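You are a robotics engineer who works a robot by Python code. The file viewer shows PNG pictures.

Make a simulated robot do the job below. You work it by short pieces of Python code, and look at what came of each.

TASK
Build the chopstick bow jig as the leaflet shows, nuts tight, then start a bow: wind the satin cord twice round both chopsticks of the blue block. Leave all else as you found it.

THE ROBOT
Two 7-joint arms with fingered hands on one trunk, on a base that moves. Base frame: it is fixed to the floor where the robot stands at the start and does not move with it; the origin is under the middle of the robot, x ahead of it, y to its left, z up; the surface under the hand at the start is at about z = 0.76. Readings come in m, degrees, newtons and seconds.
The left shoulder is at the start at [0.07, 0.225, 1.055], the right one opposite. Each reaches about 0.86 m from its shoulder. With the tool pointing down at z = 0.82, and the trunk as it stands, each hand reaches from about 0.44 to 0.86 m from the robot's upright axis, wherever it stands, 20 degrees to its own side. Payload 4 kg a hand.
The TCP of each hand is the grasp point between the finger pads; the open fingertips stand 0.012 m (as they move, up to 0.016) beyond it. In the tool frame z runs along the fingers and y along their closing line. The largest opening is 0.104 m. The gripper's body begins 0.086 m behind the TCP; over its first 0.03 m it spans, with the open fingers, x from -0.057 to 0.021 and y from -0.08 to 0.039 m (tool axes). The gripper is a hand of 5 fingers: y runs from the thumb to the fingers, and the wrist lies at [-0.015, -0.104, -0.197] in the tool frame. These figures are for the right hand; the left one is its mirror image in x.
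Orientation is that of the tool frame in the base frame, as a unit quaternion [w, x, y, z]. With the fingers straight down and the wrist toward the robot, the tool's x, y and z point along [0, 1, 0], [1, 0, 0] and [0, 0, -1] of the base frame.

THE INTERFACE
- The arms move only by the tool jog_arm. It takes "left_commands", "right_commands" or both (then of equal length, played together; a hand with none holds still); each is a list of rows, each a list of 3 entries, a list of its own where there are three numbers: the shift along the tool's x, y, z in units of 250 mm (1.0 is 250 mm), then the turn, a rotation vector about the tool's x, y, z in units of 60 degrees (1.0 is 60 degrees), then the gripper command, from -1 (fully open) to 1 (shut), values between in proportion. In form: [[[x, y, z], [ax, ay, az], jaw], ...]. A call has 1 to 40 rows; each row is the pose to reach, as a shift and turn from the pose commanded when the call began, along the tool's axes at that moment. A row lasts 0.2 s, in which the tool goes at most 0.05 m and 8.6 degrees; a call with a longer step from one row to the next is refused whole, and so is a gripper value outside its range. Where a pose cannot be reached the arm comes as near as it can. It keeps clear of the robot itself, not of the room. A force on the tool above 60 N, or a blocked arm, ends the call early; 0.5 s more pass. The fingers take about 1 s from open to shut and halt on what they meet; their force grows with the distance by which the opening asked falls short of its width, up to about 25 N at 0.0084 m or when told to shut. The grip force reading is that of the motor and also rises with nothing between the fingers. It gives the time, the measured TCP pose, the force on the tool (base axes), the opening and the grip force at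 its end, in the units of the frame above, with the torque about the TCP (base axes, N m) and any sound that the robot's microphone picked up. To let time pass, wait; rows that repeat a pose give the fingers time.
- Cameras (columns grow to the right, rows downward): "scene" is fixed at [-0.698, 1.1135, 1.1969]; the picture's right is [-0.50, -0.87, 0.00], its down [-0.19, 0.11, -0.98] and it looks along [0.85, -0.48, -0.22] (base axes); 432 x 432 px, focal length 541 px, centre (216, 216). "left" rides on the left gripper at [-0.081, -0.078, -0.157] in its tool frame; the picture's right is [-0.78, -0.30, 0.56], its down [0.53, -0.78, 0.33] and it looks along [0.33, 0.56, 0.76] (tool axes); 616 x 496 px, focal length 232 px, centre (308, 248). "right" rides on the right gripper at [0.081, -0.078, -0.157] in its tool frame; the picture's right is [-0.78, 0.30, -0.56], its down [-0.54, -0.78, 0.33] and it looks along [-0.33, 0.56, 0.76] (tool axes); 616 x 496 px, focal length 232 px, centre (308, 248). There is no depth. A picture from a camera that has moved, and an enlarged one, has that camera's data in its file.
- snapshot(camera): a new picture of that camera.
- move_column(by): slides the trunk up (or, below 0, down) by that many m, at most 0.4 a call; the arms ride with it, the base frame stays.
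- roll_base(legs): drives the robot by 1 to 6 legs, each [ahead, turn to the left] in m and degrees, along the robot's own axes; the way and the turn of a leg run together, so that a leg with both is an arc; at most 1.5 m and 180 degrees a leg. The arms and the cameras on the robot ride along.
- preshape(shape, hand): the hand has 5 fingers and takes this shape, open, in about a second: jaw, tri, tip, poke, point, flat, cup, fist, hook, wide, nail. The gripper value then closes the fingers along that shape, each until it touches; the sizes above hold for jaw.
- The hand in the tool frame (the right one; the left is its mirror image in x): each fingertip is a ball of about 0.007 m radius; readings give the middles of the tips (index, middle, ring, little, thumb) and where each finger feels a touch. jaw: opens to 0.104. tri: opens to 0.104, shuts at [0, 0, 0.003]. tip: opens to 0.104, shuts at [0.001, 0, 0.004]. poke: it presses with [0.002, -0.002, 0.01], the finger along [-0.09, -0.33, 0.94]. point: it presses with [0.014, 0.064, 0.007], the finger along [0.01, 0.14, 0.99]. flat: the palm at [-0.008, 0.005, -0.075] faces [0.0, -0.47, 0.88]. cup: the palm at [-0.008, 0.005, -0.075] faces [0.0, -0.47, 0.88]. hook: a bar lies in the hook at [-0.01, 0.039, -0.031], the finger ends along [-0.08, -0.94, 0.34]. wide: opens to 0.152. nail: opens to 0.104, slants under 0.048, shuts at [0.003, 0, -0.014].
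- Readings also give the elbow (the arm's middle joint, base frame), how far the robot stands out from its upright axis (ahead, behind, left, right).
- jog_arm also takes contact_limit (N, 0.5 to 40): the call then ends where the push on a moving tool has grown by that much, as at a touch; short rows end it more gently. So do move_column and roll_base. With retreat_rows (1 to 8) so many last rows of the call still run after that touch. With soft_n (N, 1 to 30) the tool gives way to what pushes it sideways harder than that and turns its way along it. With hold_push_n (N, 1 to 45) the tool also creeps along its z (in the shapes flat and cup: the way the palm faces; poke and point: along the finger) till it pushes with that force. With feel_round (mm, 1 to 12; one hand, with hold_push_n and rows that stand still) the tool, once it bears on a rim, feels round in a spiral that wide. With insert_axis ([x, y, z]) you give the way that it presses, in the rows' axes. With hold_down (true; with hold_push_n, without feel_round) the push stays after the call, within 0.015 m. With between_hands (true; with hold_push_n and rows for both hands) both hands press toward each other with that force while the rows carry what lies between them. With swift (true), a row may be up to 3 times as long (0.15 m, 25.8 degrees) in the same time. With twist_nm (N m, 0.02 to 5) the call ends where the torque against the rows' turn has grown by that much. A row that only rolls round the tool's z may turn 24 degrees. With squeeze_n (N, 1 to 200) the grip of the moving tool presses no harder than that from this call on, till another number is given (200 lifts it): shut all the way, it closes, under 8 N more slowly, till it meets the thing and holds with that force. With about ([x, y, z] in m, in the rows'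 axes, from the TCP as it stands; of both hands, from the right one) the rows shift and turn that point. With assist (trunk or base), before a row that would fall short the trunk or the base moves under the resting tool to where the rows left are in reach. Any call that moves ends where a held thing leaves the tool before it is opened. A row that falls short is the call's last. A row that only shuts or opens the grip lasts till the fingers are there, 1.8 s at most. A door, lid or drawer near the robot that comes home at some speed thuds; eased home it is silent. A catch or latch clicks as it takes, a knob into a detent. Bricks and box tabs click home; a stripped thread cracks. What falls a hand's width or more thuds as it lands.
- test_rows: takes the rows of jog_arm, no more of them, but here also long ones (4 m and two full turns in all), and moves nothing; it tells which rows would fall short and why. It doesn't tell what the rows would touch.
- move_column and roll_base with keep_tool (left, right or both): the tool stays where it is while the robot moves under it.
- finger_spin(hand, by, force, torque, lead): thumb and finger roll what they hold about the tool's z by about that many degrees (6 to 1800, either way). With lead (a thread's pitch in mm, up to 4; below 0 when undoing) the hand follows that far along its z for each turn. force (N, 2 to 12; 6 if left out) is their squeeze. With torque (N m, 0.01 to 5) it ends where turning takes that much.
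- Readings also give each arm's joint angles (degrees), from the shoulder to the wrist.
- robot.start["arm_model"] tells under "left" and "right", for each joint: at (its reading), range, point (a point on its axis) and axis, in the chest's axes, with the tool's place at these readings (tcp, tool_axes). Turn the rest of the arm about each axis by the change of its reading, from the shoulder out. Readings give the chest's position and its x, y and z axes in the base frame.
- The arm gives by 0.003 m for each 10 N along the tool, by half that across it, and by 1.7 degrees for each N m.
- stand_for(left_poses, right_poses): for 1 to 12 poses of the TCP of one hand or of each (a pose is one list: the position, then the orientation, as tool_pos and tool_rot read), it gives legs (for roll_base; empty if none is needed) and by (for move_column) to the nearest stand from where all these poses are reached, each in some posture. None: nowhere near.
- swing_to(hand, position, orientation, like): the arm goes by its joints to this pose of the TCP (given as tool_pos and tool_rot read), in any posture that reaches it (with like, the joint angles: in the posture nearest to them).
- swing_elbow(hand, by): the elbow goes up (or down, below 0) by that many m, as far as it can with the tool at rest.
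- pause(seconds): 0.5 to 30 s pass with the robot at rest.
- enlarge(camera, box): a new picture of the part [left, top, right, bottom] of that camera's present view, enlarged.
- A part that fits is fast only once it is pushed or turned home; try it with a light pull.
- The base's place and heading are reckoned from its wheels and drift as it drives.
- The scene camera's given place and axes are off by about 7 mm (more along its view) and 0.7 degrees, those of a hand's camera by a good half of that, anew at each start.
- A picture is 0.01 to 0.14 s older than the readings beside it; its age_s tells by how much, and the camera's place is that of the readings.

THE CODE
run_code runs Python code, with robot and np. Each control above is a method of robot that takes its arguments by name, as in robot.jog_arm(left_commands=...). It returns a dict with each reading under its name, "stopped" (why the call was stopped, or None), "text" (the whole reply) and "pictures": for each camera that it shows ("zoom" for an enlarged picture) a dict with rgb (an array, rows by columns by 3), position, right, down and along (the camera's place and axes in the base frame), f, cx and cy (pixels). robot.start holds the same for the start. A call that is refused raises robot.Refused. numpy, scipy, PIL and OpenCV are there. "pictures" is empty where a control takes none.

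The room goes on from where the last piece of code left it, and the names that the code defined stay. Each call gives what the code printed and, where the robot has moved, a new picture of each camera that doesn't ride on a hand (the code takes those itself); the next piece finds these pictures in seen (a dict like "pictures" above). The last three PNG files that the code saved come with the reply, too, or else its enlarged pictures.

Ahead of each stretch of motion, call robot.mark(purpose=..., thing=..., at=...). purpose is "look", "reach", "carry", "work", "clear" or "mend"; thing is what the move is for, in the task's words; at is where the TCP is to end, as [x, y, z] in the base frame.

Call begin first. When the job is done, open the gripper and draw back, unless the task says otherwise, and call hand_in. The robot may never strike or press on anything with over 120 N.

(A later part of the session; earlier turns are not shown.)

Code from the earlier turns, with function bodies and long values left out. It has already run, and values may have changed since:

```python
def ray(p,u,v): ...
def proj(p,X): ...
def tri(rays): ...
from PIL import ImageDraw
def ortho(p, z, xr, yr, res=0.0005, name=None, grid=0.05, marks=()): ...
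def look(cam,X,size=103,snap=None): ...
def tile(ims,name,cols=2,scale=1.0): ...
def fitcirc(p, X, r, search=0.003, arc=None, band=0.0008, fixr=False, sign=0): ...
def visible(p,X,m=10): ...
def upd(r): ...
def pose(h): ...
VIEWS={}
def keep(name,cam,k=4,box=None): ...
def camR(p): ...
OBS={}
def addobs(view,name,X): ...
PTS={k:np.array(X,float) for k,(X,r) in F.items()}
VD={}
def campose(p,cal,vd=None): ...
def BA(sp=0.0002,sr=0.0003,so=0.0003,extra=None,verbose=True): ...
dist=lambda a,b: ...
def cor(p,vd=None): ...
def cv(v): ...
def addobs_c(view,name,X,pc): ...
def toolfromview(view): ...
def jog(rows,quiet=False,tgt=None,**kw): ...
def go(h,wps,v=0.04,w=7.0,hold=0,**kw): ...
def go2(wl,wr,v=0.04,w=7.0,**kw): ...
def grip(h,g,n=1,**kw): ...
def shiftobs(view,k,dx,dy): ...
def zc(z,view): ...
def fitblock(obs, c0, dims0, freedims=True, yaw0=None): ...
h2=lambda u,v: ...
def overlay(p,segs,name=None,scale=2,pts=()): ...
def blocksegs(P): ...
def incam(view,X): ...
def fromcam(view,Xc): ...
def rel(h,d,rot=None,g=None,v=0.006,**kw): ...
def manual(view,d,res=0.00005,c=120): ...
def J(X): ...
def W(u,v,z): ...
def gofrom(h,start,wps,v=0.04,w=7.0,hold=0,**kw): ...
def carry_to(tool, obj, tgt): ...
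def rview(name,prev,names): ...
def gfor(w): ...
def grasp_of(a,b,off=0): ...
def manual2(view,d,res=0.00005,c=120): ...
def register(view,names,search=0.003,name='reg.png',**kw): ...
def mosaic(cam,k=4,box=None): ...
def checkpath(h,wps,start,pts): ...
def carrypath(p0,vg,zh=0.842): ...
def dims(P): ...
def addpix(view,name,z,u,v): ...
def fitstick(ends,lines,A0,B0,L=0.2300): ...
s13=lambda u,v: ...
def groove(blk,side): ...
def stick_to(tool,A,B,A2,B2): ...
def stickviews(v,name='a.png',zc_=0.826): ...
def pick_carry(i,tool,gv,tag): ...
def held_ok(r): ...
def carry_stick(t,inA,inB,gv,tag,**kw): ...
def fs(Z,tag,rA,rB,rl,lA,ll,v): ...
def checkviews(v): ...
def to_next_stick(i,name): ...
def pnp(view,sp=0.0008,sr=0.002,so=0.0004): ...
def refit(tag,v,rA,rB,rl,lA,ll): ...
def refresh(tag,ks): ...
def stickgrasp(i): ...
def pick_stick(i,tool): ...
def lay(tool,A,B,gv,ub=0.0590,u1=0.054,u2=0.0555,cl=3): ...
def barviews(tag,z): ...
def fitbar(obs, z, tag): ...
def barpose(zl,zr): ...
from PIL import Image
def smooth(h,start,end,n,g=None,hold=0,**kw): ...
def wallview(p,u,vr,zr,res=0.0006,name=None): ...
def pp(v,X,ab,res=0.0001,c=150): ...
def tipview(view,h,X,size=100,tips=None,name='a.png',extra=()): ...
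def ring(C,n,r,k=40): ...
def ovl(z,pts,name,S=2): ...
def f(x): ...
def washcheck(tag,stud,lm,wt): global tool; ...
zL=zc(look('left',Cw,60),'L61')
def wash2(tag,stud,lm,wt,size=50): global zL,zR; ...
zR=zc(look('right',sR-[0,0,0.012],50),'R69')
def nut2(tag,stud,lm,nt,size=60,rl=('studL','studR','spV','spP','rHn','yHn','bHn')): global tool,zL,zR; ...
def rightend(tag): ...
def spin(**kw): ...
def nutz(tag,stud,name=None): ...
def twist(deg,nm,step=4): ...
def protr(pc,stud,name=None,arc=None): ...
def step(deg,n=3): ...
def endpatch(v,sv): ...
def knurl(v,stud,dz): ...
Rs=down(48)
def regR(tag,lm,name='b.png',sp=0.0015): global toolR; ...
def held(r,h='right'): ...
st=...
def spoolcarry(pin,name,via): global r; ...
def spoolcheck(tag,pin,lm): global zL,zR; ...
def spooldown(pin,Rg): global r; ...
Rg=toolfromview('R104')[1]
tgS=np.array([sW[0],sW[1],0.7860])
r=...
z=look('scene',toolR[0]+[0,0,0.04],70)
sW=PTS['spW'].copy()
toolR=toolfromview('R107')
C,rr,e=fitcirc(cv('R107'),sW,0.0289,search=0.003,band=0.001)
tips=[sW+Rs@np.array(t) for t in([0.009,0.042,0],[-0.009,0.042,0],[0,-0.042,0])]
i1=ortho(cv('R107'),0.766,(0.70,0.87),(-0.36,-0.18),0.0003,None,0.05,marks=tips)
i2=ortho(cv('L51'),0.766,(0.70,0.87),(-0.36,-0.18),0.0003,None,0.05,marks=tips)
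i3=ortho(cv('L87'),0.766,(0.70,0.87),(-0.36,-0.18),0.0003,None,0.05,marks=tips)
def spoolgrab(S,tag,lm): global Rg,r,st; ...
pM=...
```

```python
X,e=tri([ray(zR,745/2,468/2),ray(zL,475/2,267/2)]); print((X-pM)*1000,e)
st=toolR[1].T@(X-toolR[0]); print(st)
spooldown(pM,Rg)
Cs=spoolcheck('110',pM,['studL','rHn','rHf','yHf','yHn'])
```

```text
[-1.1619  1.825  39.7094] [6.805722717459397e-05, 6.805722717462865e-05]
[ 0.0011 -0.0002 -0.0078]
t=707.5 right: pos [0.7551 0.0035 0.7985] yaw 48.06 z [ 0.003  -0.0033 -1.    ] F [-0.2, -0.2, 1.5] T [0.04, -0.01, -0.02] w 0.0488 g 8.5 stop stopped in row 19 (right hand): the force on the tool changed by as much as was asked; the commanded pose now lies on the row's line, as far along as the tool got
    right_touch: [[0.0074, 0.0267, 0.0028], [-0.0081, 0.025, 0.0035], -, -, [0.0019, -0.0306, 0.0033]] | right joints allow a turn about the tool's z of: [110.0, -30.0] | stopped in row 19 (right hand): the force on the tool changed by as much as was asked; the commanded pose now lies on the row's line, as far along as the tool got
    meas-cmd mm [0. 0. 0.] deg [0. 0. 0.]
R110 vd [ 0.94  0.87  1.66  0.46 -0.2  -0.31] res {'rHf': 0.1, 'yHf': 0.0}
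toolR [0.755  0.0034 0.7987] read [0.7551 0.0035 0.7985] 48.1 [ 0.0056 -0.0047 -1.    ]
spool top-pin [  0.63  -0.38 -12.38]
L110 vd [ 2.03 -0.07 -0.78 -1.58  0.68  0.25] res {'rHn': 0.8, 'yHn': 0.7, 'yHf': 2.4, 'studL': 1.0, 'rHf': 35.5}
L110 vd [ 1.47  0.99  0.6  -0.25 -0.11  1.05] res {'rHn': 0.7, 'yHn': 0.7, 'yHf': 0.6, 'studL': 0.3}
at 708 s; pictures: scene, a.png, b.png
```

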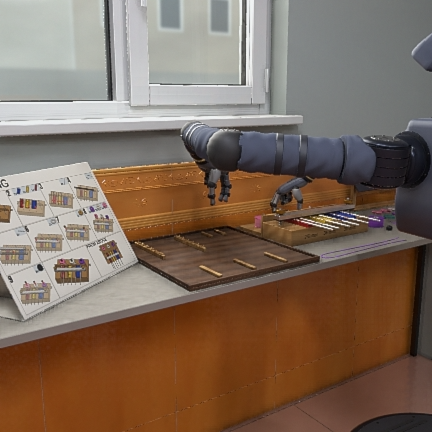

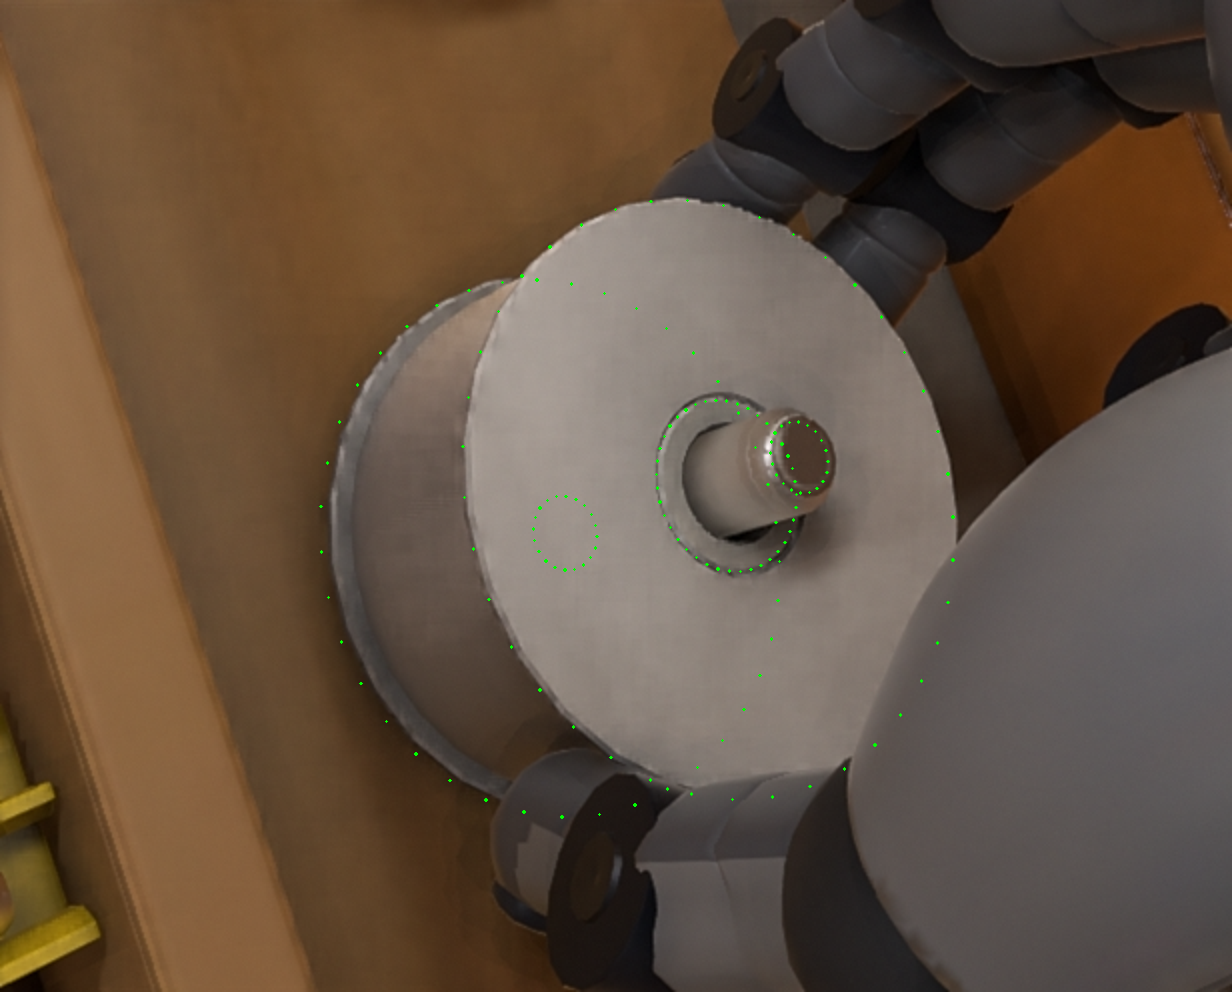

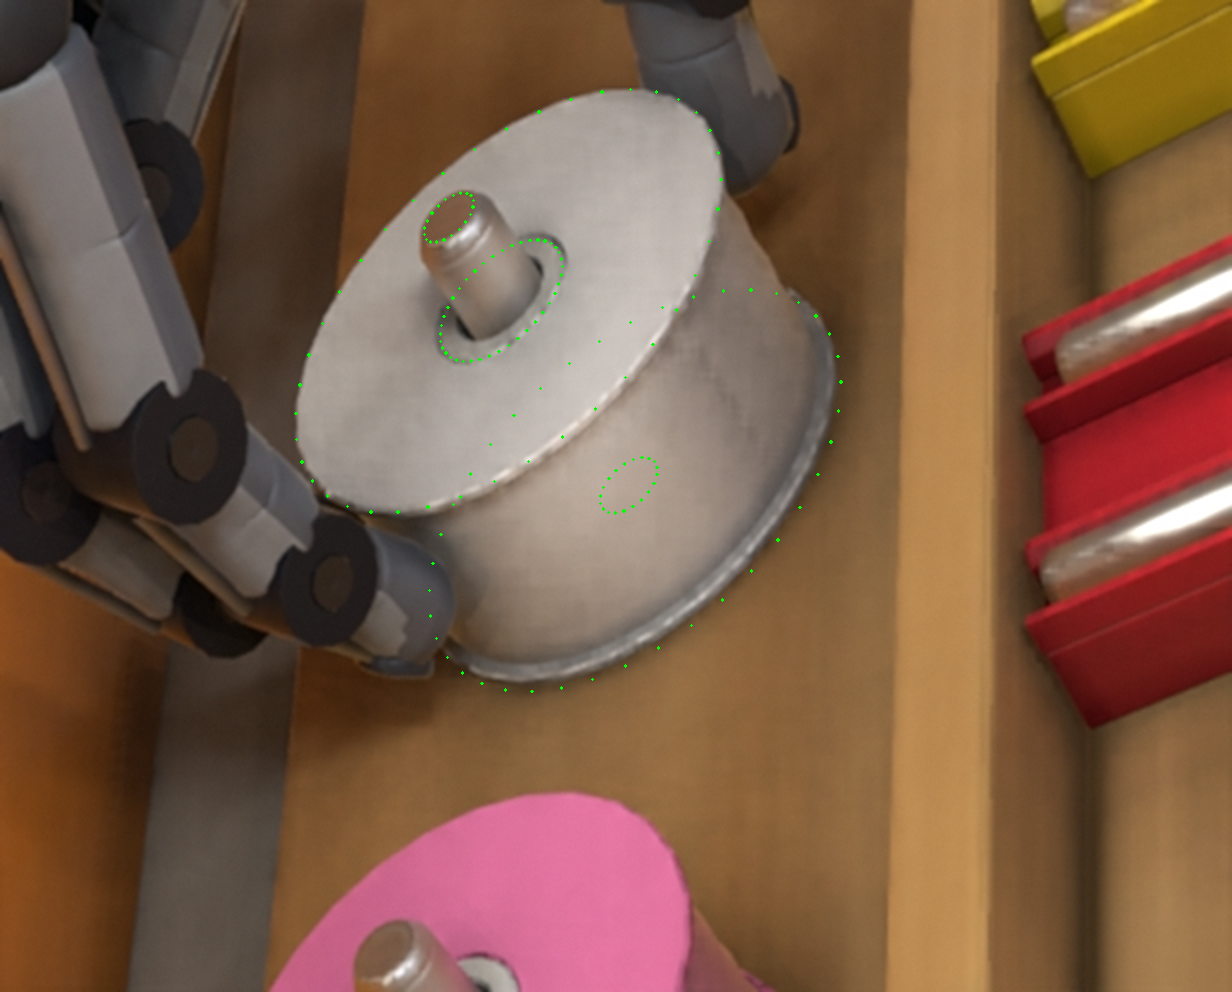

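```python
robot.mark(purpose='clear',thing='white spool',at=[float(x) for x in toolR[0]+[0,0,0.045]])
r=grip('right',gfor(0.072),n=1)
sV=PTS['spV'].copy(); tgS=np.array([sV[0],sV[1],0.7860])
r=gofrom('right',toolR,[(toolR[0]+[0,0,0.045],Rs,None,0.014)])
robot.mark(purpose='reach',thing='purple spool',at=[float(x) for x in tgS])
r=go('right',[(W(0.125,-0.08,0.875),Rs,None,0.035),(np.array([0.69,-0.225,0.885]),Rs,None,0.04),(tgS+[0.012,-0.002,0.07],Rs,None,0.035),(tgS+[0,0,0.036],Rs,None,0.018)])
regR('111',['spV','studR','bHn','bHf','yHn'])
C,rr,e=fitcirc(cv('R111'),sV,0.0289,search=0.003,band=0.001); print('spool',C-sV,rr,e)
z=tipview('R111','right',toolR[0]-[0,0,0.02],260,extra=ring(sV,[0,0,1],0.0289))
ortho(cv('R111'),0.77,(0.40,0.66),(-0.40,-0.14),0.0003,'c.png',0.05)
```

```text
t=709.0 right: pos [0.7552 0.0036 0.7981] yaw 48.06 z [ 0.003  -0.0033 -1.    ] F [1.0, 0.1, 0.0] T [0.02, 0.02, 0.01] w 0.075 g 0.1 stop None
    left_mean force: [-0.12, -0.02, -0.13] | right_mean force: [-0.03, -0.2, 0.26] | right joints allow a turn about the tool's z of: [110.0, -30.0]
    meas-cmd mm [ 0.1  0.1 -0.4] deg [0. 0. 0.]
t=710.5 right: pos [0.7541 0.0023 0.842 ] yaw 48.06 z [-0.0012  0.0026 -1.    ] F [0.0, 0.1, 0.2] T [0.04, -0.02, -0.02] w 0.075 g 0.1 stop None
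    right joints allow a turn about the tool's z of: [110.0, -40.0]
    meas-cmd mm [-1.1 -1.1 -1.5] deg [ 0.07 -0.08  0.1 ]
t=713.3 right: pos [ 0.6021 -0.2592  0.8224] yaw 48.06 z [-0.0012  0.0026 -1.    ] F [-0.1, -0.2, -0.3] T [0.01, 0.0, -0.01] w 0.0751 g 0.0 stop None
    right joints allow a turn about the tool's z of: [170.0, -160.0]
    meas-cmd mm [-1.5 -1.2  0.4] deg [0.15 0.07 0.06]
R111 vd [ 0.4  -0.28  1.85 -0.53  0.49 -0.26] res {'spV': 0.2, 'studR': 0.6, 'bHn': 1.5, 'yHn': 0.7}
toolR [ 0.6018 -0.2584  0.823 ] read [ 0.6021 -0.2592  0.8224] 48.06 [-0.0024  0.0008 -1.    ]
spool [-0.0001 -0.      0.    ] 0.028795102396843495 5.10684285980785e-05
at 713 s; pictures: scene, b.png, a.png, c.png
```

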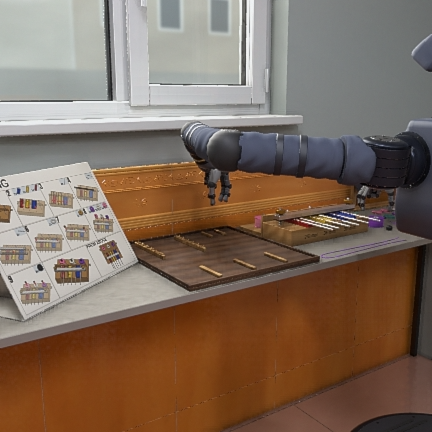

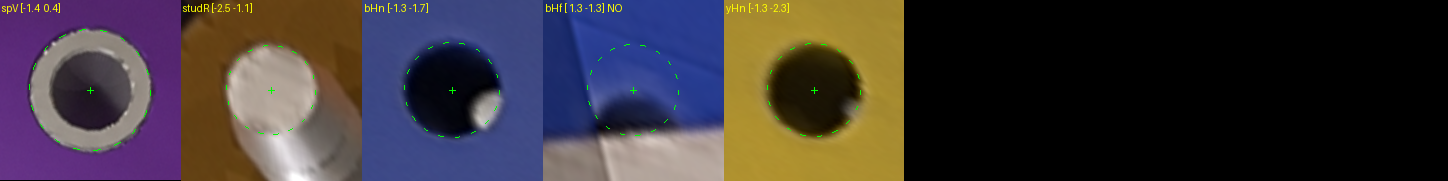

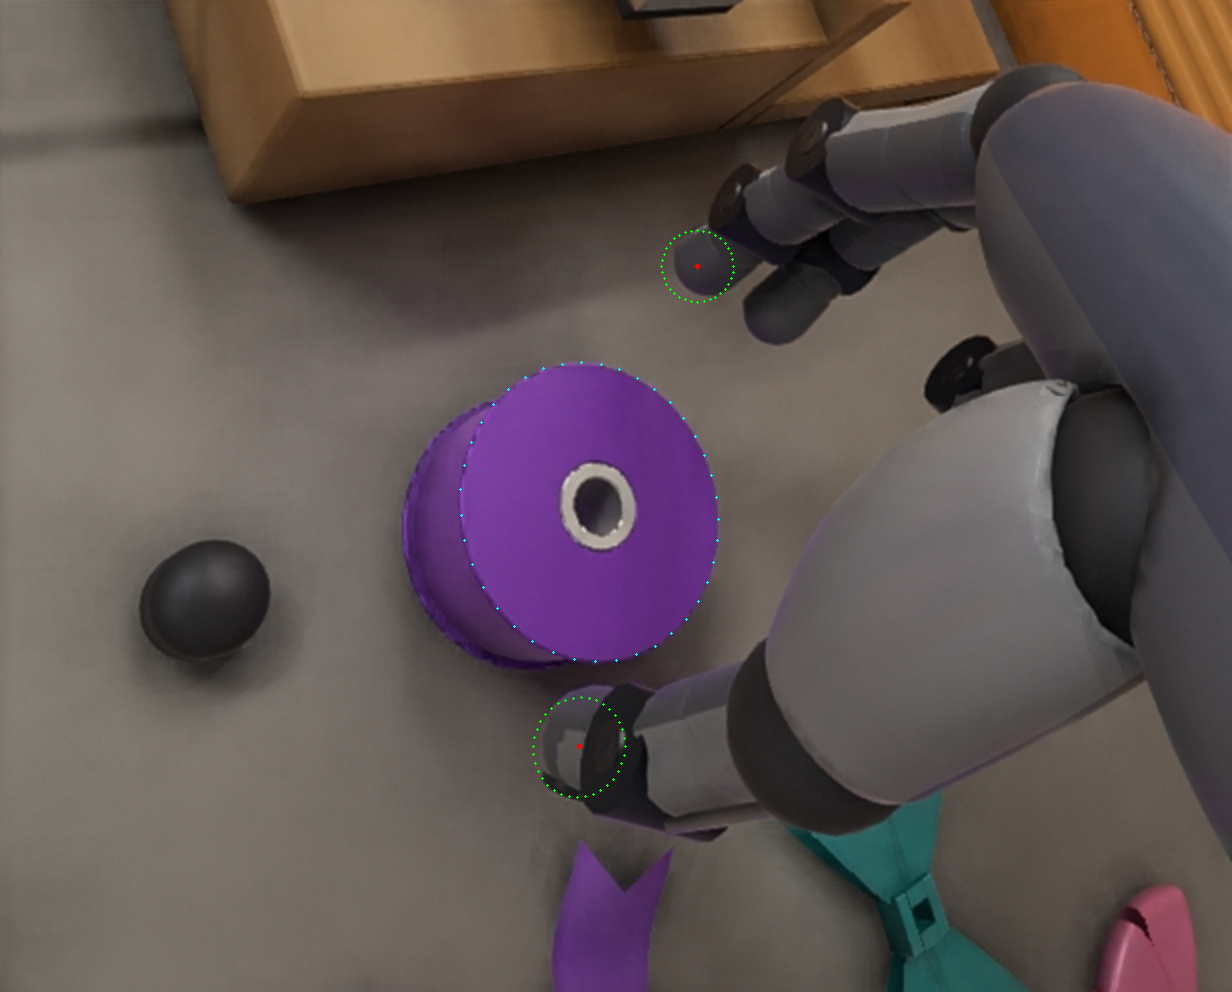

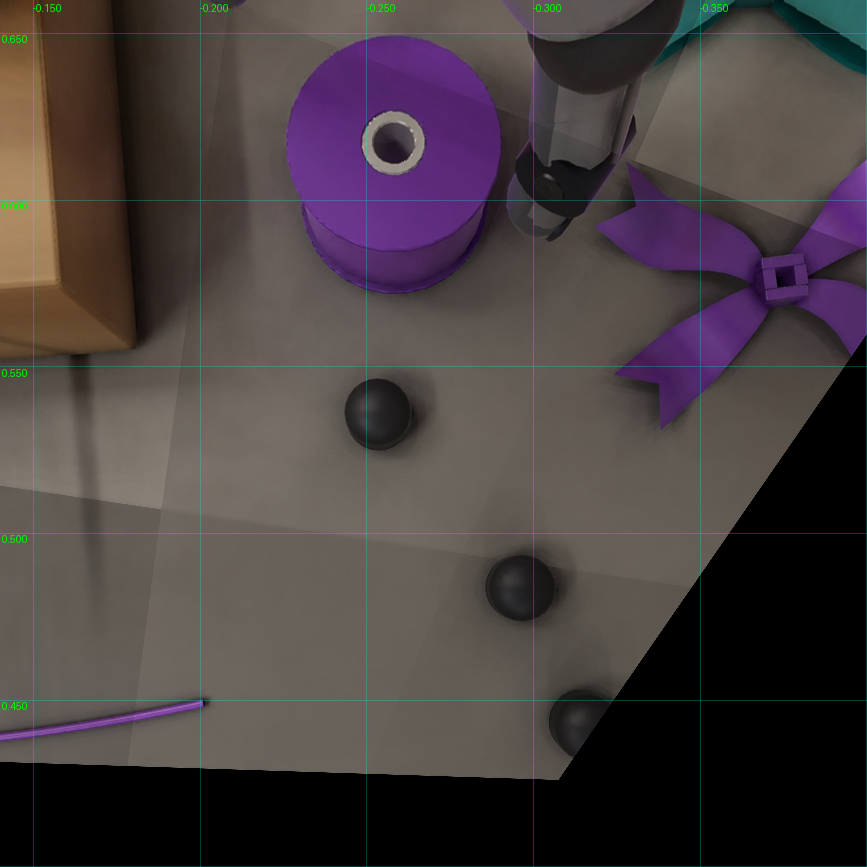

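```python
import inspect
print(pose('right'),pose('left'))
print(sV,PTS.keys())
```

```text
(array([ 0.6021, -0.2592,  0.8224]), array([[-0.7438,  0.6684, -0.0012],
       [ 0.6684,  0.7438,  0.0026],
       [ 0.0026,  0.0012, -1.    ]])) (array([0.6584, 0.3312, 0.898 ]), array([[ 0.8646,  0.5024, -0.0044],
       [ 0.5024, -0.8646,  0.0009],
       [-0.0033, -0.003 , -1.    ]]))
[ 0.6036 -0.258   0.7923] dict_keys(['blueR', 'blueL', 'redL', 'redR', 'yelL', 'yelR', 'nutL', 'nutR', 'washL', 'washR', 'rubR', 'barR', 'barL', 'studL', 'studR', 'pRn', 'pRf', 'pYn', 'pYf', 'pBn', 'pBf', 'spV', 'spP', 'rubL', 'rHn', 'rHf', 'blueL0', 'blueR0', 'yHn', 'yHf', 'bHn', 'bHf', 'pinL', 'pinM', 'pinR', 'spW'])
at 713 s; pictures: none, as the robot has not moved
```

```python
tipview('R111','right',sV,200,name='a.png')
```

```text
at 713 s; pictures: a.png
```

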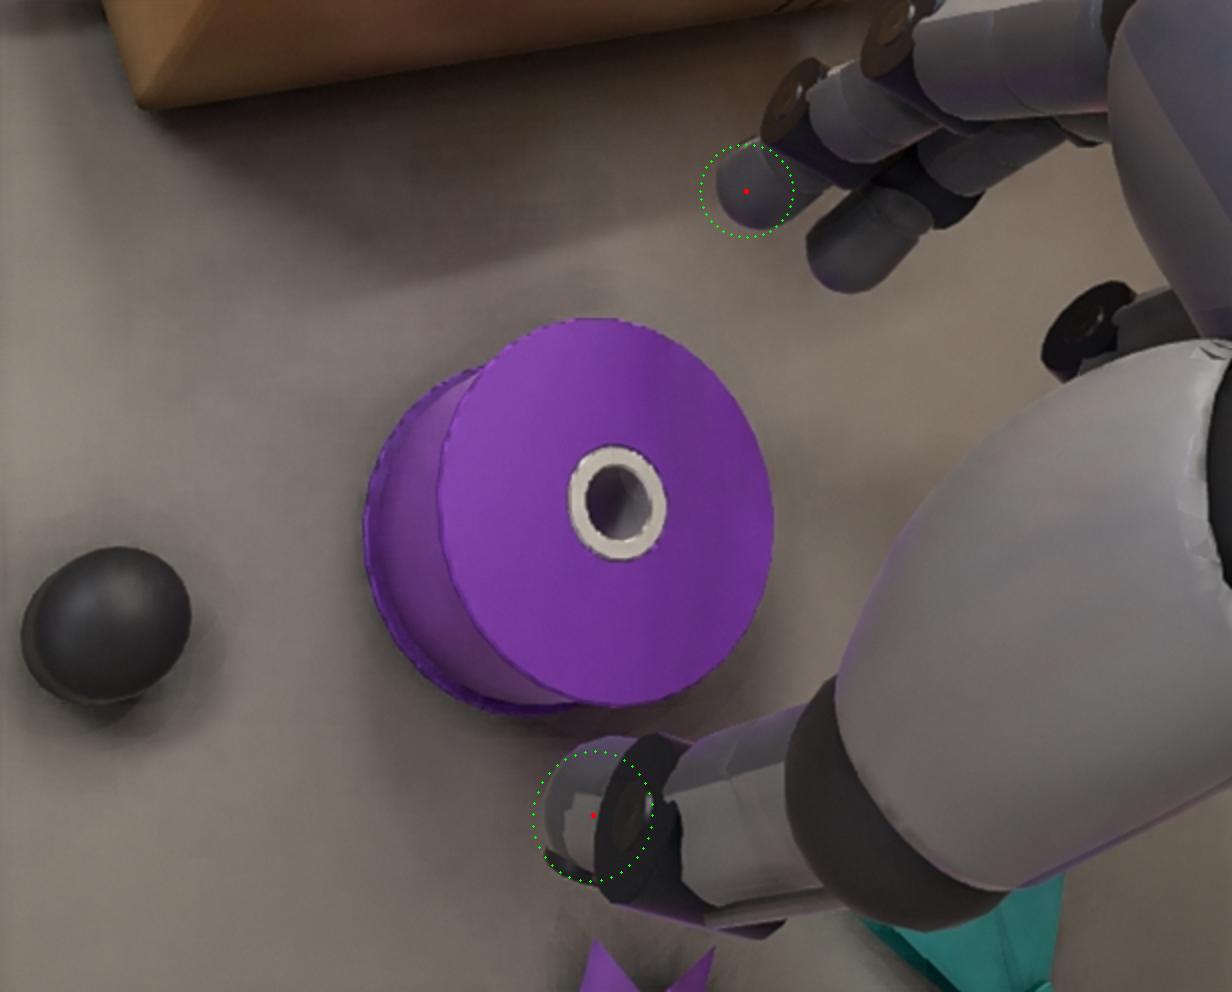

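```python
if spoolgrab(sV,'112',['studR','bHn']):
    pR=PTS['pinR']
    spoolcarry(pR,'purple spool',[((0.63,-0.25,0.845),None,None,0.03),((0.715,-0.205,0.868),None,None,0.04)])
    Cs=spoolcheck('113',pR,['bHf','yHf','bHn','studR','yHn'])
```

```text
t=715.2 right: pos [ 0.6052 -0.2578  0.7852] yaw 48.06 z [ 0.0056 -0.0021 -1.    ] F [0.6, 0.0, -0.6] T [0.02, -0.01, -0.01] w 0.0751 g 0.0 stop None
    right joints allow a turn about the tool's z of: [170.0, -160.0]
    meas-cmd mm [-0.5 -0.2  0.2] deg [-0.08 -0.18  0.12]
t=716.7 right: pos [ 0.6052 -0.2577  0.7853] yaw 48.06 z [ 0.0056 -0.0021 -1.    ] F [-0.8, 0.8, -0.8] T [-0.01, 0.0, 0.03] w 0.0507 g 9.3 stop None
    left_mean force: [-0.21, 0.11, -0.02] | right_mean force: [0.05, 0.08, -0.02] | right_touch: [[0.0078, 0.0265, 0.0036], [-0.0077, 0.0249, 0.0039], -, -, [0.0005, -0.0297, 0.0029]] | right joints allow a turn about the tool's z of: [170.0, -160.0]
    meas-cmd mm [-0.5 -0.1  0.3] deg [-0.08 -0.18  0.12]
R112 vd [ 0.55 -0.19  1.13  1.08  0.14 -0.52] res {'studR': 0.1, 'bHn': 0.2}
toolR [ 0.6054 -0.2582  0.7856] read [ 0.6052 -0.2577  0.7853] 48.09 [ 0.0041 -0.002  -1.    ]
[-0.0005 -0.      0.    ] 0.02890841916359345 5.1735366231254326e-05
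spool top in tool [ 0.0017 -0.0014 -0.0067]
t=719.5 right: pos [ 0.7642 -0.1004  0.8478] yaw 48.06 z [ 0.0056 -0.0021 -1.    ] F [0.7, 0.0, -0.2] T [0.0, 0.01, 0.0] w 0.0485 g 8.8 stop None
    right_touch: [[0.0084, 0.0257, 0.0035], [-0.0081, 0.024, 0.0042], -, -, [0.0007, -0.0309, 0.003]] | right joints allow a turn about the tool's z of: [130.0, -40.0]
    meas-cmd mm [-0.5 -0.1 -2.1] deg [-0.08 -0.18  0.12]
[[0.0084, 0.0257, 0.0035], [-0.0081, 0.024, 0.0042], None, None, [0.0007, -0.0309, 0.003]]
R113 vd [ 2.07 -0.01  1.57  0.24 -0.61  0.83] res {'bHf': 0.2, 'yHf': 0.2}
toolR [ 0.7646 -0.1006  0.8482] read [ 0.7642 -0.1004  0.8478] 48.19 [ 0.0049 -0.0034 -1.    ]
spool top-pin [ 0.68 -0.17 36.05]
L113 vd [ 3.57 -1.15 -3.36 -4.5   0.93 -3.7 ] res {'rHn': 1.2, 'yHn': 0.8, 'studL': 1.8, 'rHf': 32.4}
L113 vd [ 1.86  1.24  0.09 -1.01 -0.39  0.  ] res {'rHn': 0.7, 'yHn': 0.5, 'studL': 0.3}
at 720 s; pictures: scene, a.png, b.png
```

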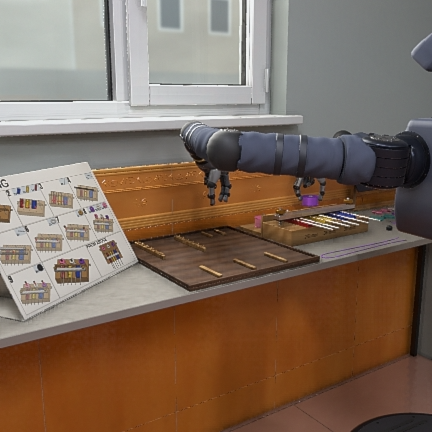

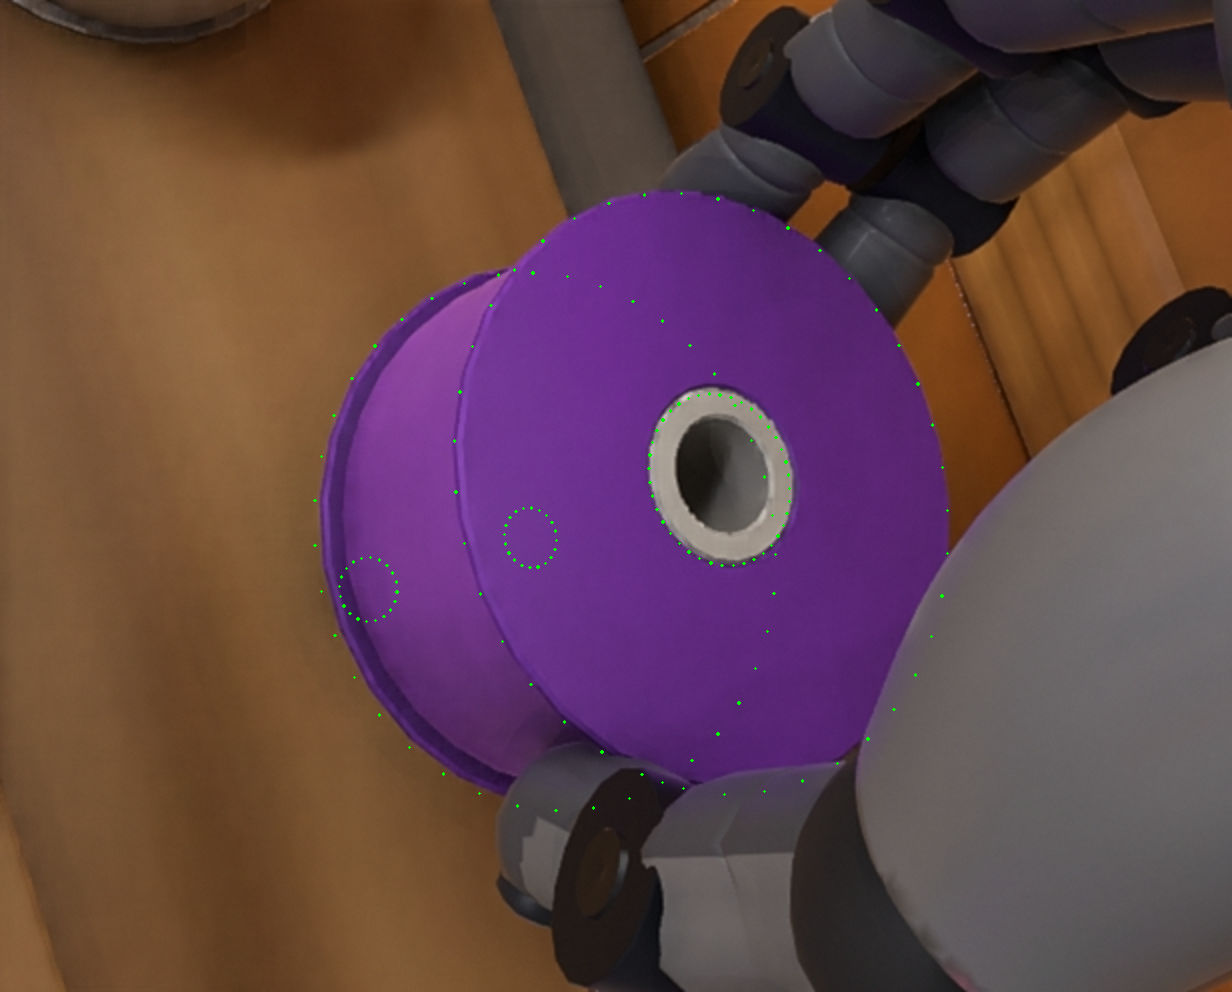

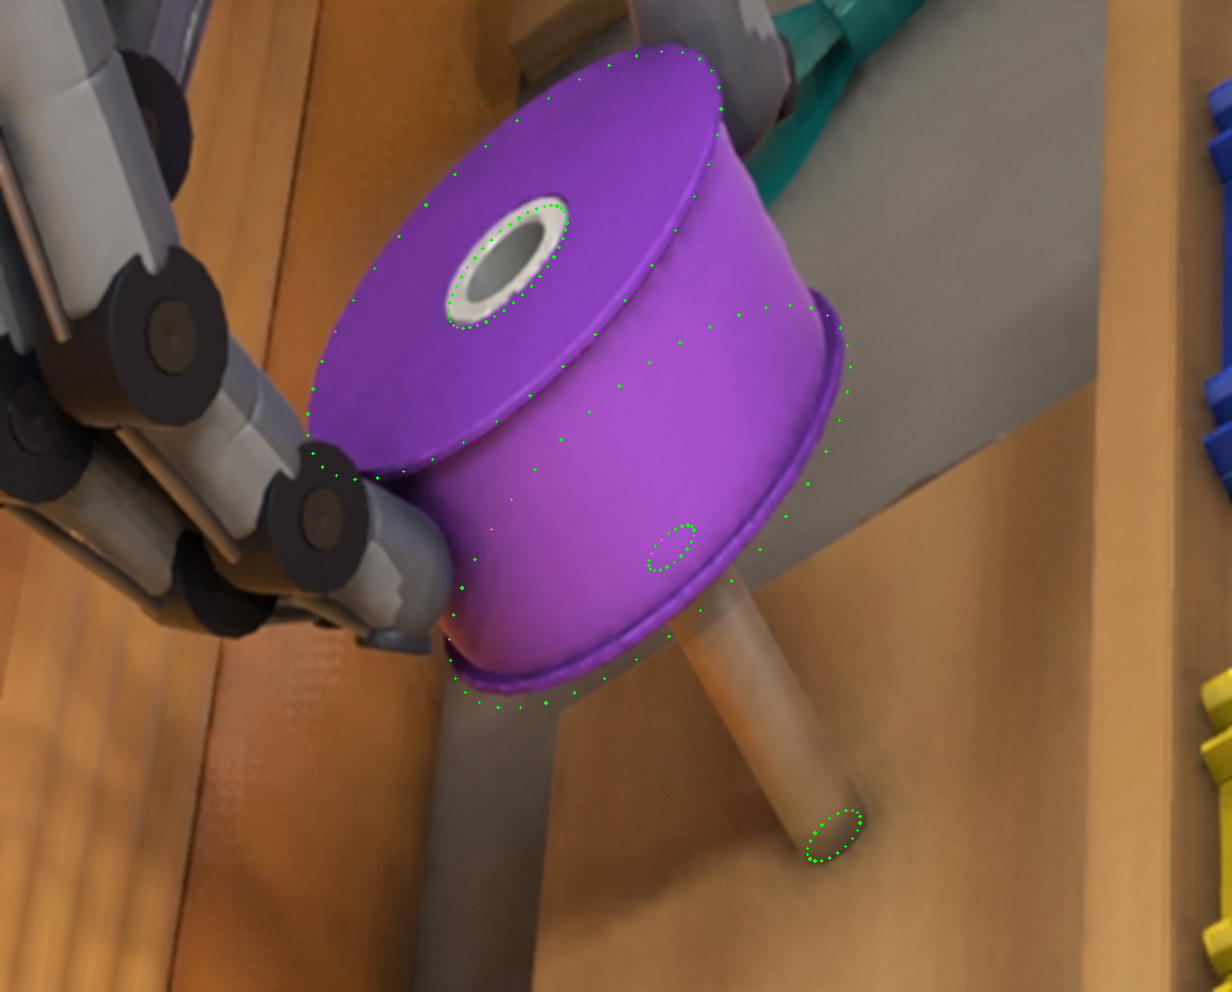

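```python
out=tri([ray(zR,722/2,475/2),ray(zL,507/2,262/2)]); print(out)
Ch=out[0] if isinstance(out,tuple) else out
print((Ch-Cs)*1000)
if np.linalg.norm(Ch-Cs)<0.002:
    st=toolR[1].T@(Ch-toolR[0])
spooldown(pR,Rg)
print(pose('right')[0]+Rg@st)
```

```text
(array([ 0.762 , -0.1002,  0.8556]), [9.110484337323868e-05, 9.110484337306472e-05])
[-0.3433  0.2858  0.6181]
t=723.8 right: pos [ 0.764  -0.1008  0.7979] yaw 48.06 z [ 0.0056 -0.0021 -1.    ] F [-0.2, -0.6, 1.3] T [0.01, 0.01, -0.01] w 0.0493 g 9.0 stop stopped in row 18 (right hand): the force on the tool changed by as much as was asked; the commanded pose now lies on the row's line, as far along as the tool got
    right_touch: [[0.0079, 0.0247, 0.0042], [-0.0074, 0.0235, 0.0038], -, -, [0.0003, -0.0307, 0.0027]] | right joints allow a turn about the tool's z of: [130.0, -40.0] | stopped in row 18 (right hand): the force on the tool changed by as much as was asked; the commanded pose now lies on the row's line, as far along as the tool got
    meas-cmd mm [0. 0. 0.] deg [0. 0. 0.]
[ 0.7614 -0.1004  0.8053]
at 724 s; pictures: scene
```

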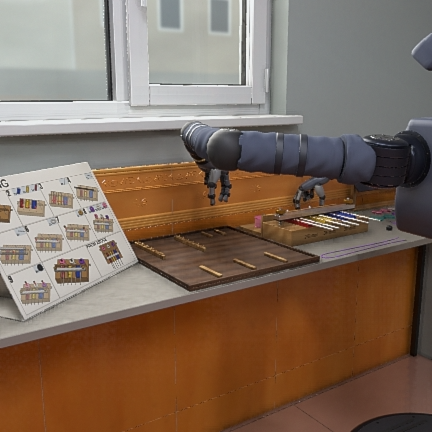

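```python
print(list(VIEWS.keys()))
z=robot.enlarge(camera='scene',box=[0,240,72,312])['pictures']['zoom']; a=Image.fromarray(z['rgb']).resize((864,864),Image.BICUBIC); a.save('a.png')
z=robot.enlarge(camera='scene',box=[48,222,128,302])['pictures']['zoom']; a=Image.fromarray(z['rgb']).resize((864,864),Image.BICUBIC); a.save('b.png')
p=robot.snapshot(camera='left')['pictures']['left']; Image.fromarray(p['rgb']).resize((1232,992),Image.BICUBIC).save('c.png')
```

```text
['L0', 'R0', 'L1', 'R1', 'L2', 'L3', 'L4', 'R4', 'L5', 'R6', 'L6', 'R7', 'L7', 'L8', 'R8', 'L9', 'L10', 'R11', 'L11', 'L12', 'L13', 'L14', 'L15', 'L16', 'L17', 'R18', 'L18', 'L19', 'R20', 'L20', 'R21', 'L21', 'L22', 'R23', 'L23', 'L24', 'R25', 'L25', 'L26', 'R27', 'L27', 'L28', 'R29', 'L29', 'R30', 'L30', 'L31', 'R31', 'R32', 'L32', 'R33', 'L33', 'L34', 'R34', 'L36', 'R37', 'L37', 'L38', 'L39', 'R40', 'L40', 'L41', 'L42', 'R43', 'L43', 'R44', 'L44', 'R45', 'L45', 'R46', 'L46', 'R47', 'L47', 'R48', 'L48', 'R49', 'L49', 'R50', 'L50', 'S50', 'R51', 'L51', 'L52', 'L53', 'L54', 'L55', 'R55', 'L56', 'L57', 'L58', 'L59', 'L60', 'L61', 'R61', 'L62', 'L63', 'L64', 'L65', 'L66', 'L67', 'R67', 'L68', 'R68', 'L69', 'R69', 'L70', 'L71', 'L72', 'R72', 'L73', 'R73', 'L74', 'R74', 'L75', 'R75', 'L76', 'R76', 'R77', 'L78', 'R78', 'L79', 'R79', 'L80', 'R80', 'L81', 'L82', 'L83', 'R83', 'L84', 'R84', 'L85', 'R85', 'L86', 'R86', 'L87', 'L88', 'L89', 'L90', 'L91', 'R91', 'L92', 'L93', 'L94', 'R94', 'R95', 'R96', 'R97', 'R98', 'R99', 'R100', 'R101', 'R102', 'R103', 'R104', 'R105', 'L105', 'R106', 'L106', 'R107', 'R108', 'R109', 'L109', 'R110', 'L110', 'R111', 'R112', 'R113', 'L113']
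at 724 s; pictures: a.png, b.png, c.png
```

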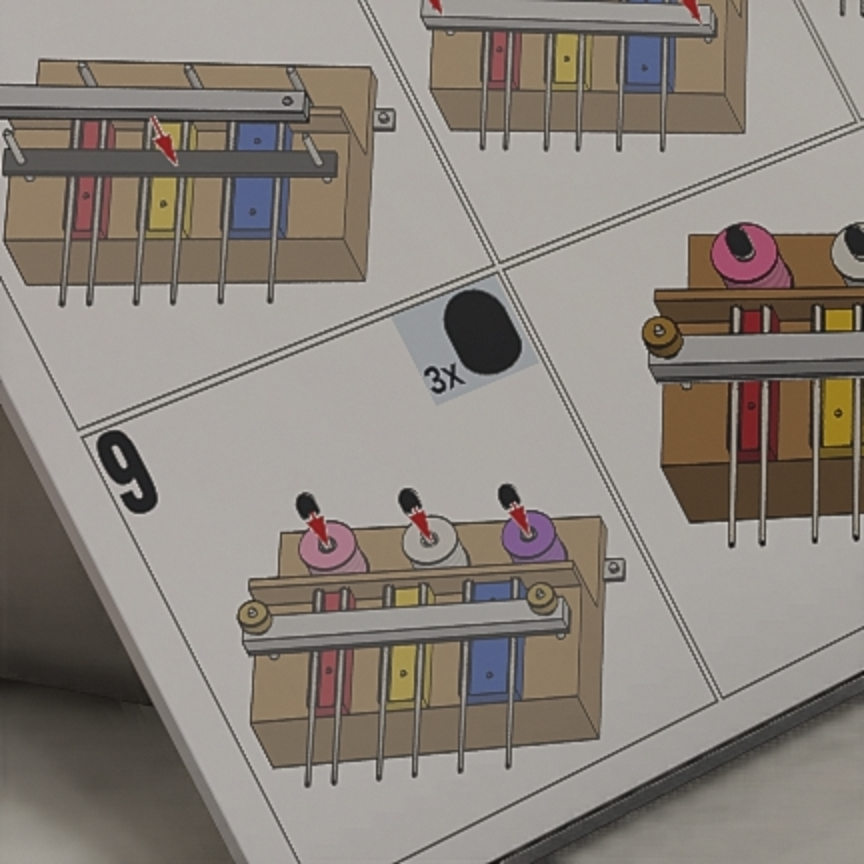

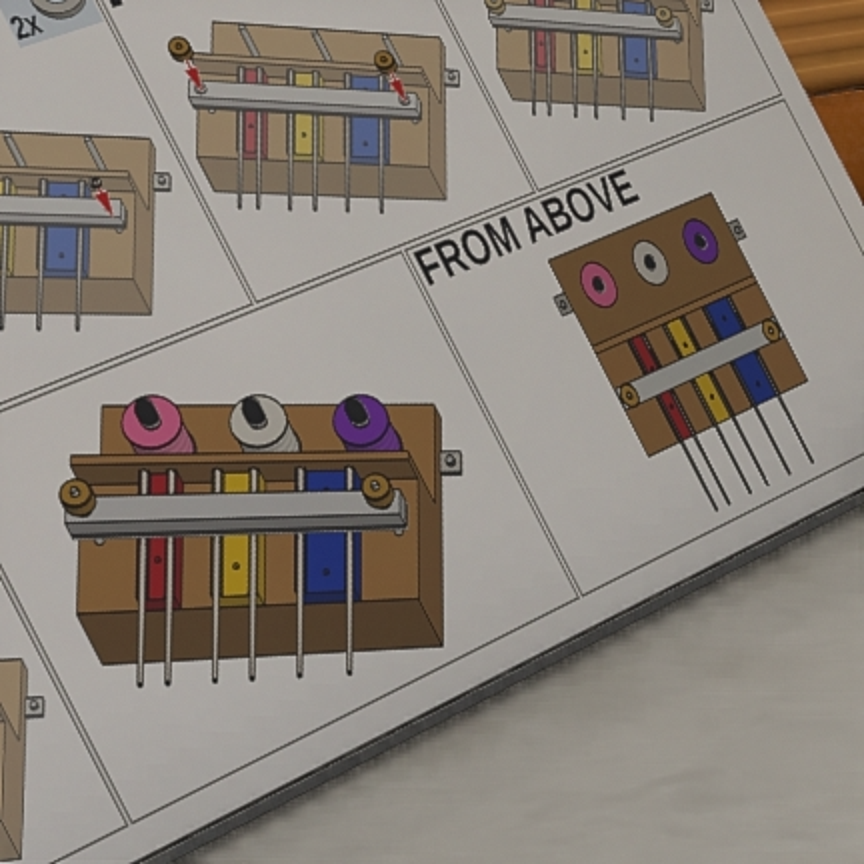

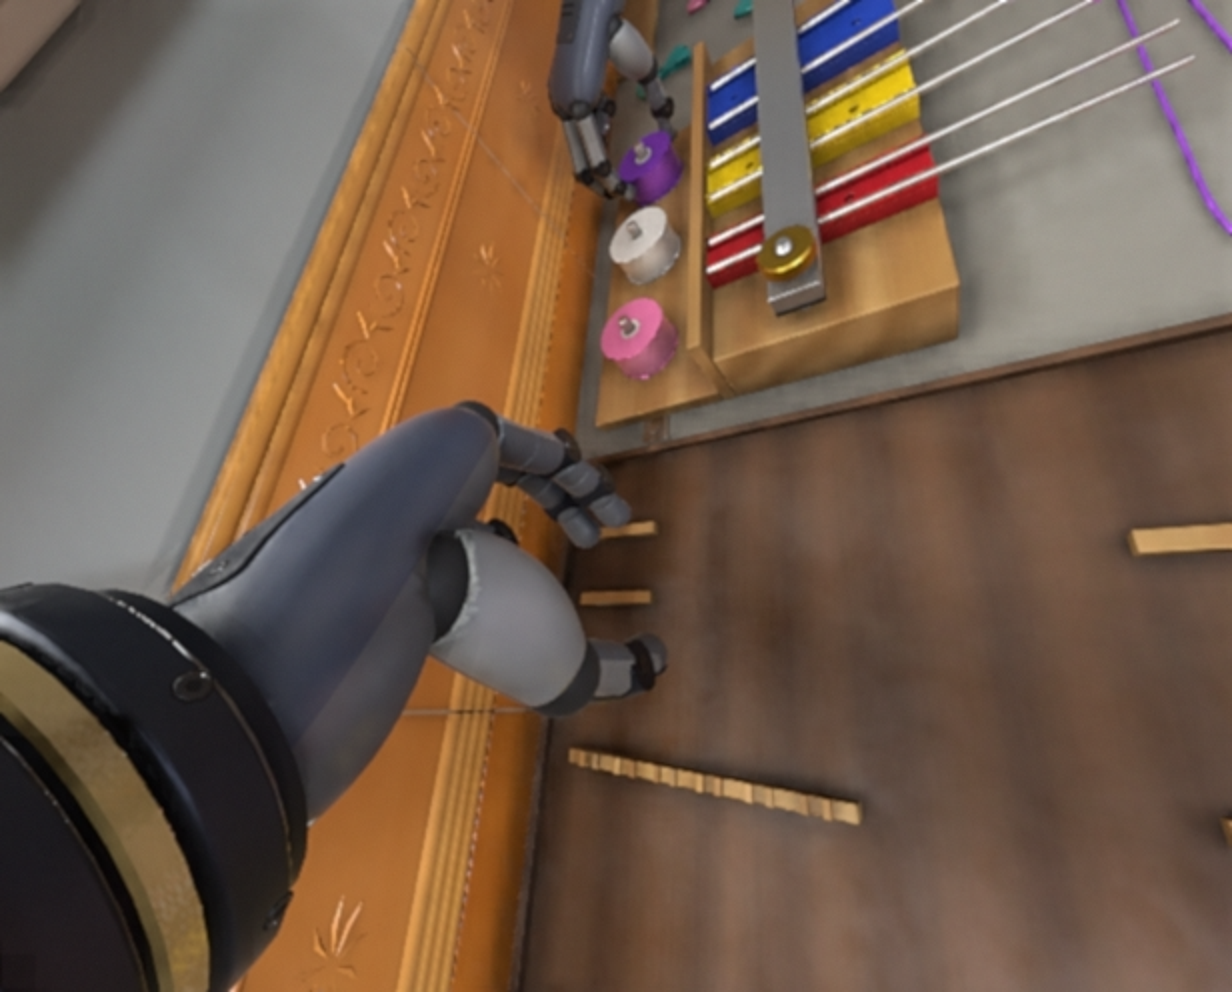

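```python
caps=[np.array([0.536,-0.253,0.77]),np.array([0.484,-0.296,0.77]),np.array([0.443,-0.314,0.77])]
def crop(pc,X,w,S=260,label='',pts=()):
    D=(X-pc['position'])@pc['along']; u,v=proj(pc,X); h=w/D*pc['f']/2
    im=Image.fromarray(pc['rgb']).transform((S,S),Image.EXTENT,(u-h,v-h,u+h,v+h),Image.BICUBIC)
    d=ImageDraw.Draw(im); d.text((2,2),label,fill=(255,255,0))
    for P in pts:
        a,b=(proj(pc,P)-[u-h,v-h])*S/(2*h); d.ellipse([a-0.8,b-0.8,a+0.8,b+0.8],fill=(0,255,0))
    return im
ims=[]
for k in VIEWS:
    if k[0]!='R' and k!='S50': continue
    try: pc=cv(k)
    except Exception as e: continue
    if visible(pc,caps[0],25):
        ims.append(crop(pc,caps[0],0.06,150,k,[caps[0]]))
print(len(ims)); tile(ims,'a.png',8)
```

```text
61
at 724 s; pictures: a.png
```

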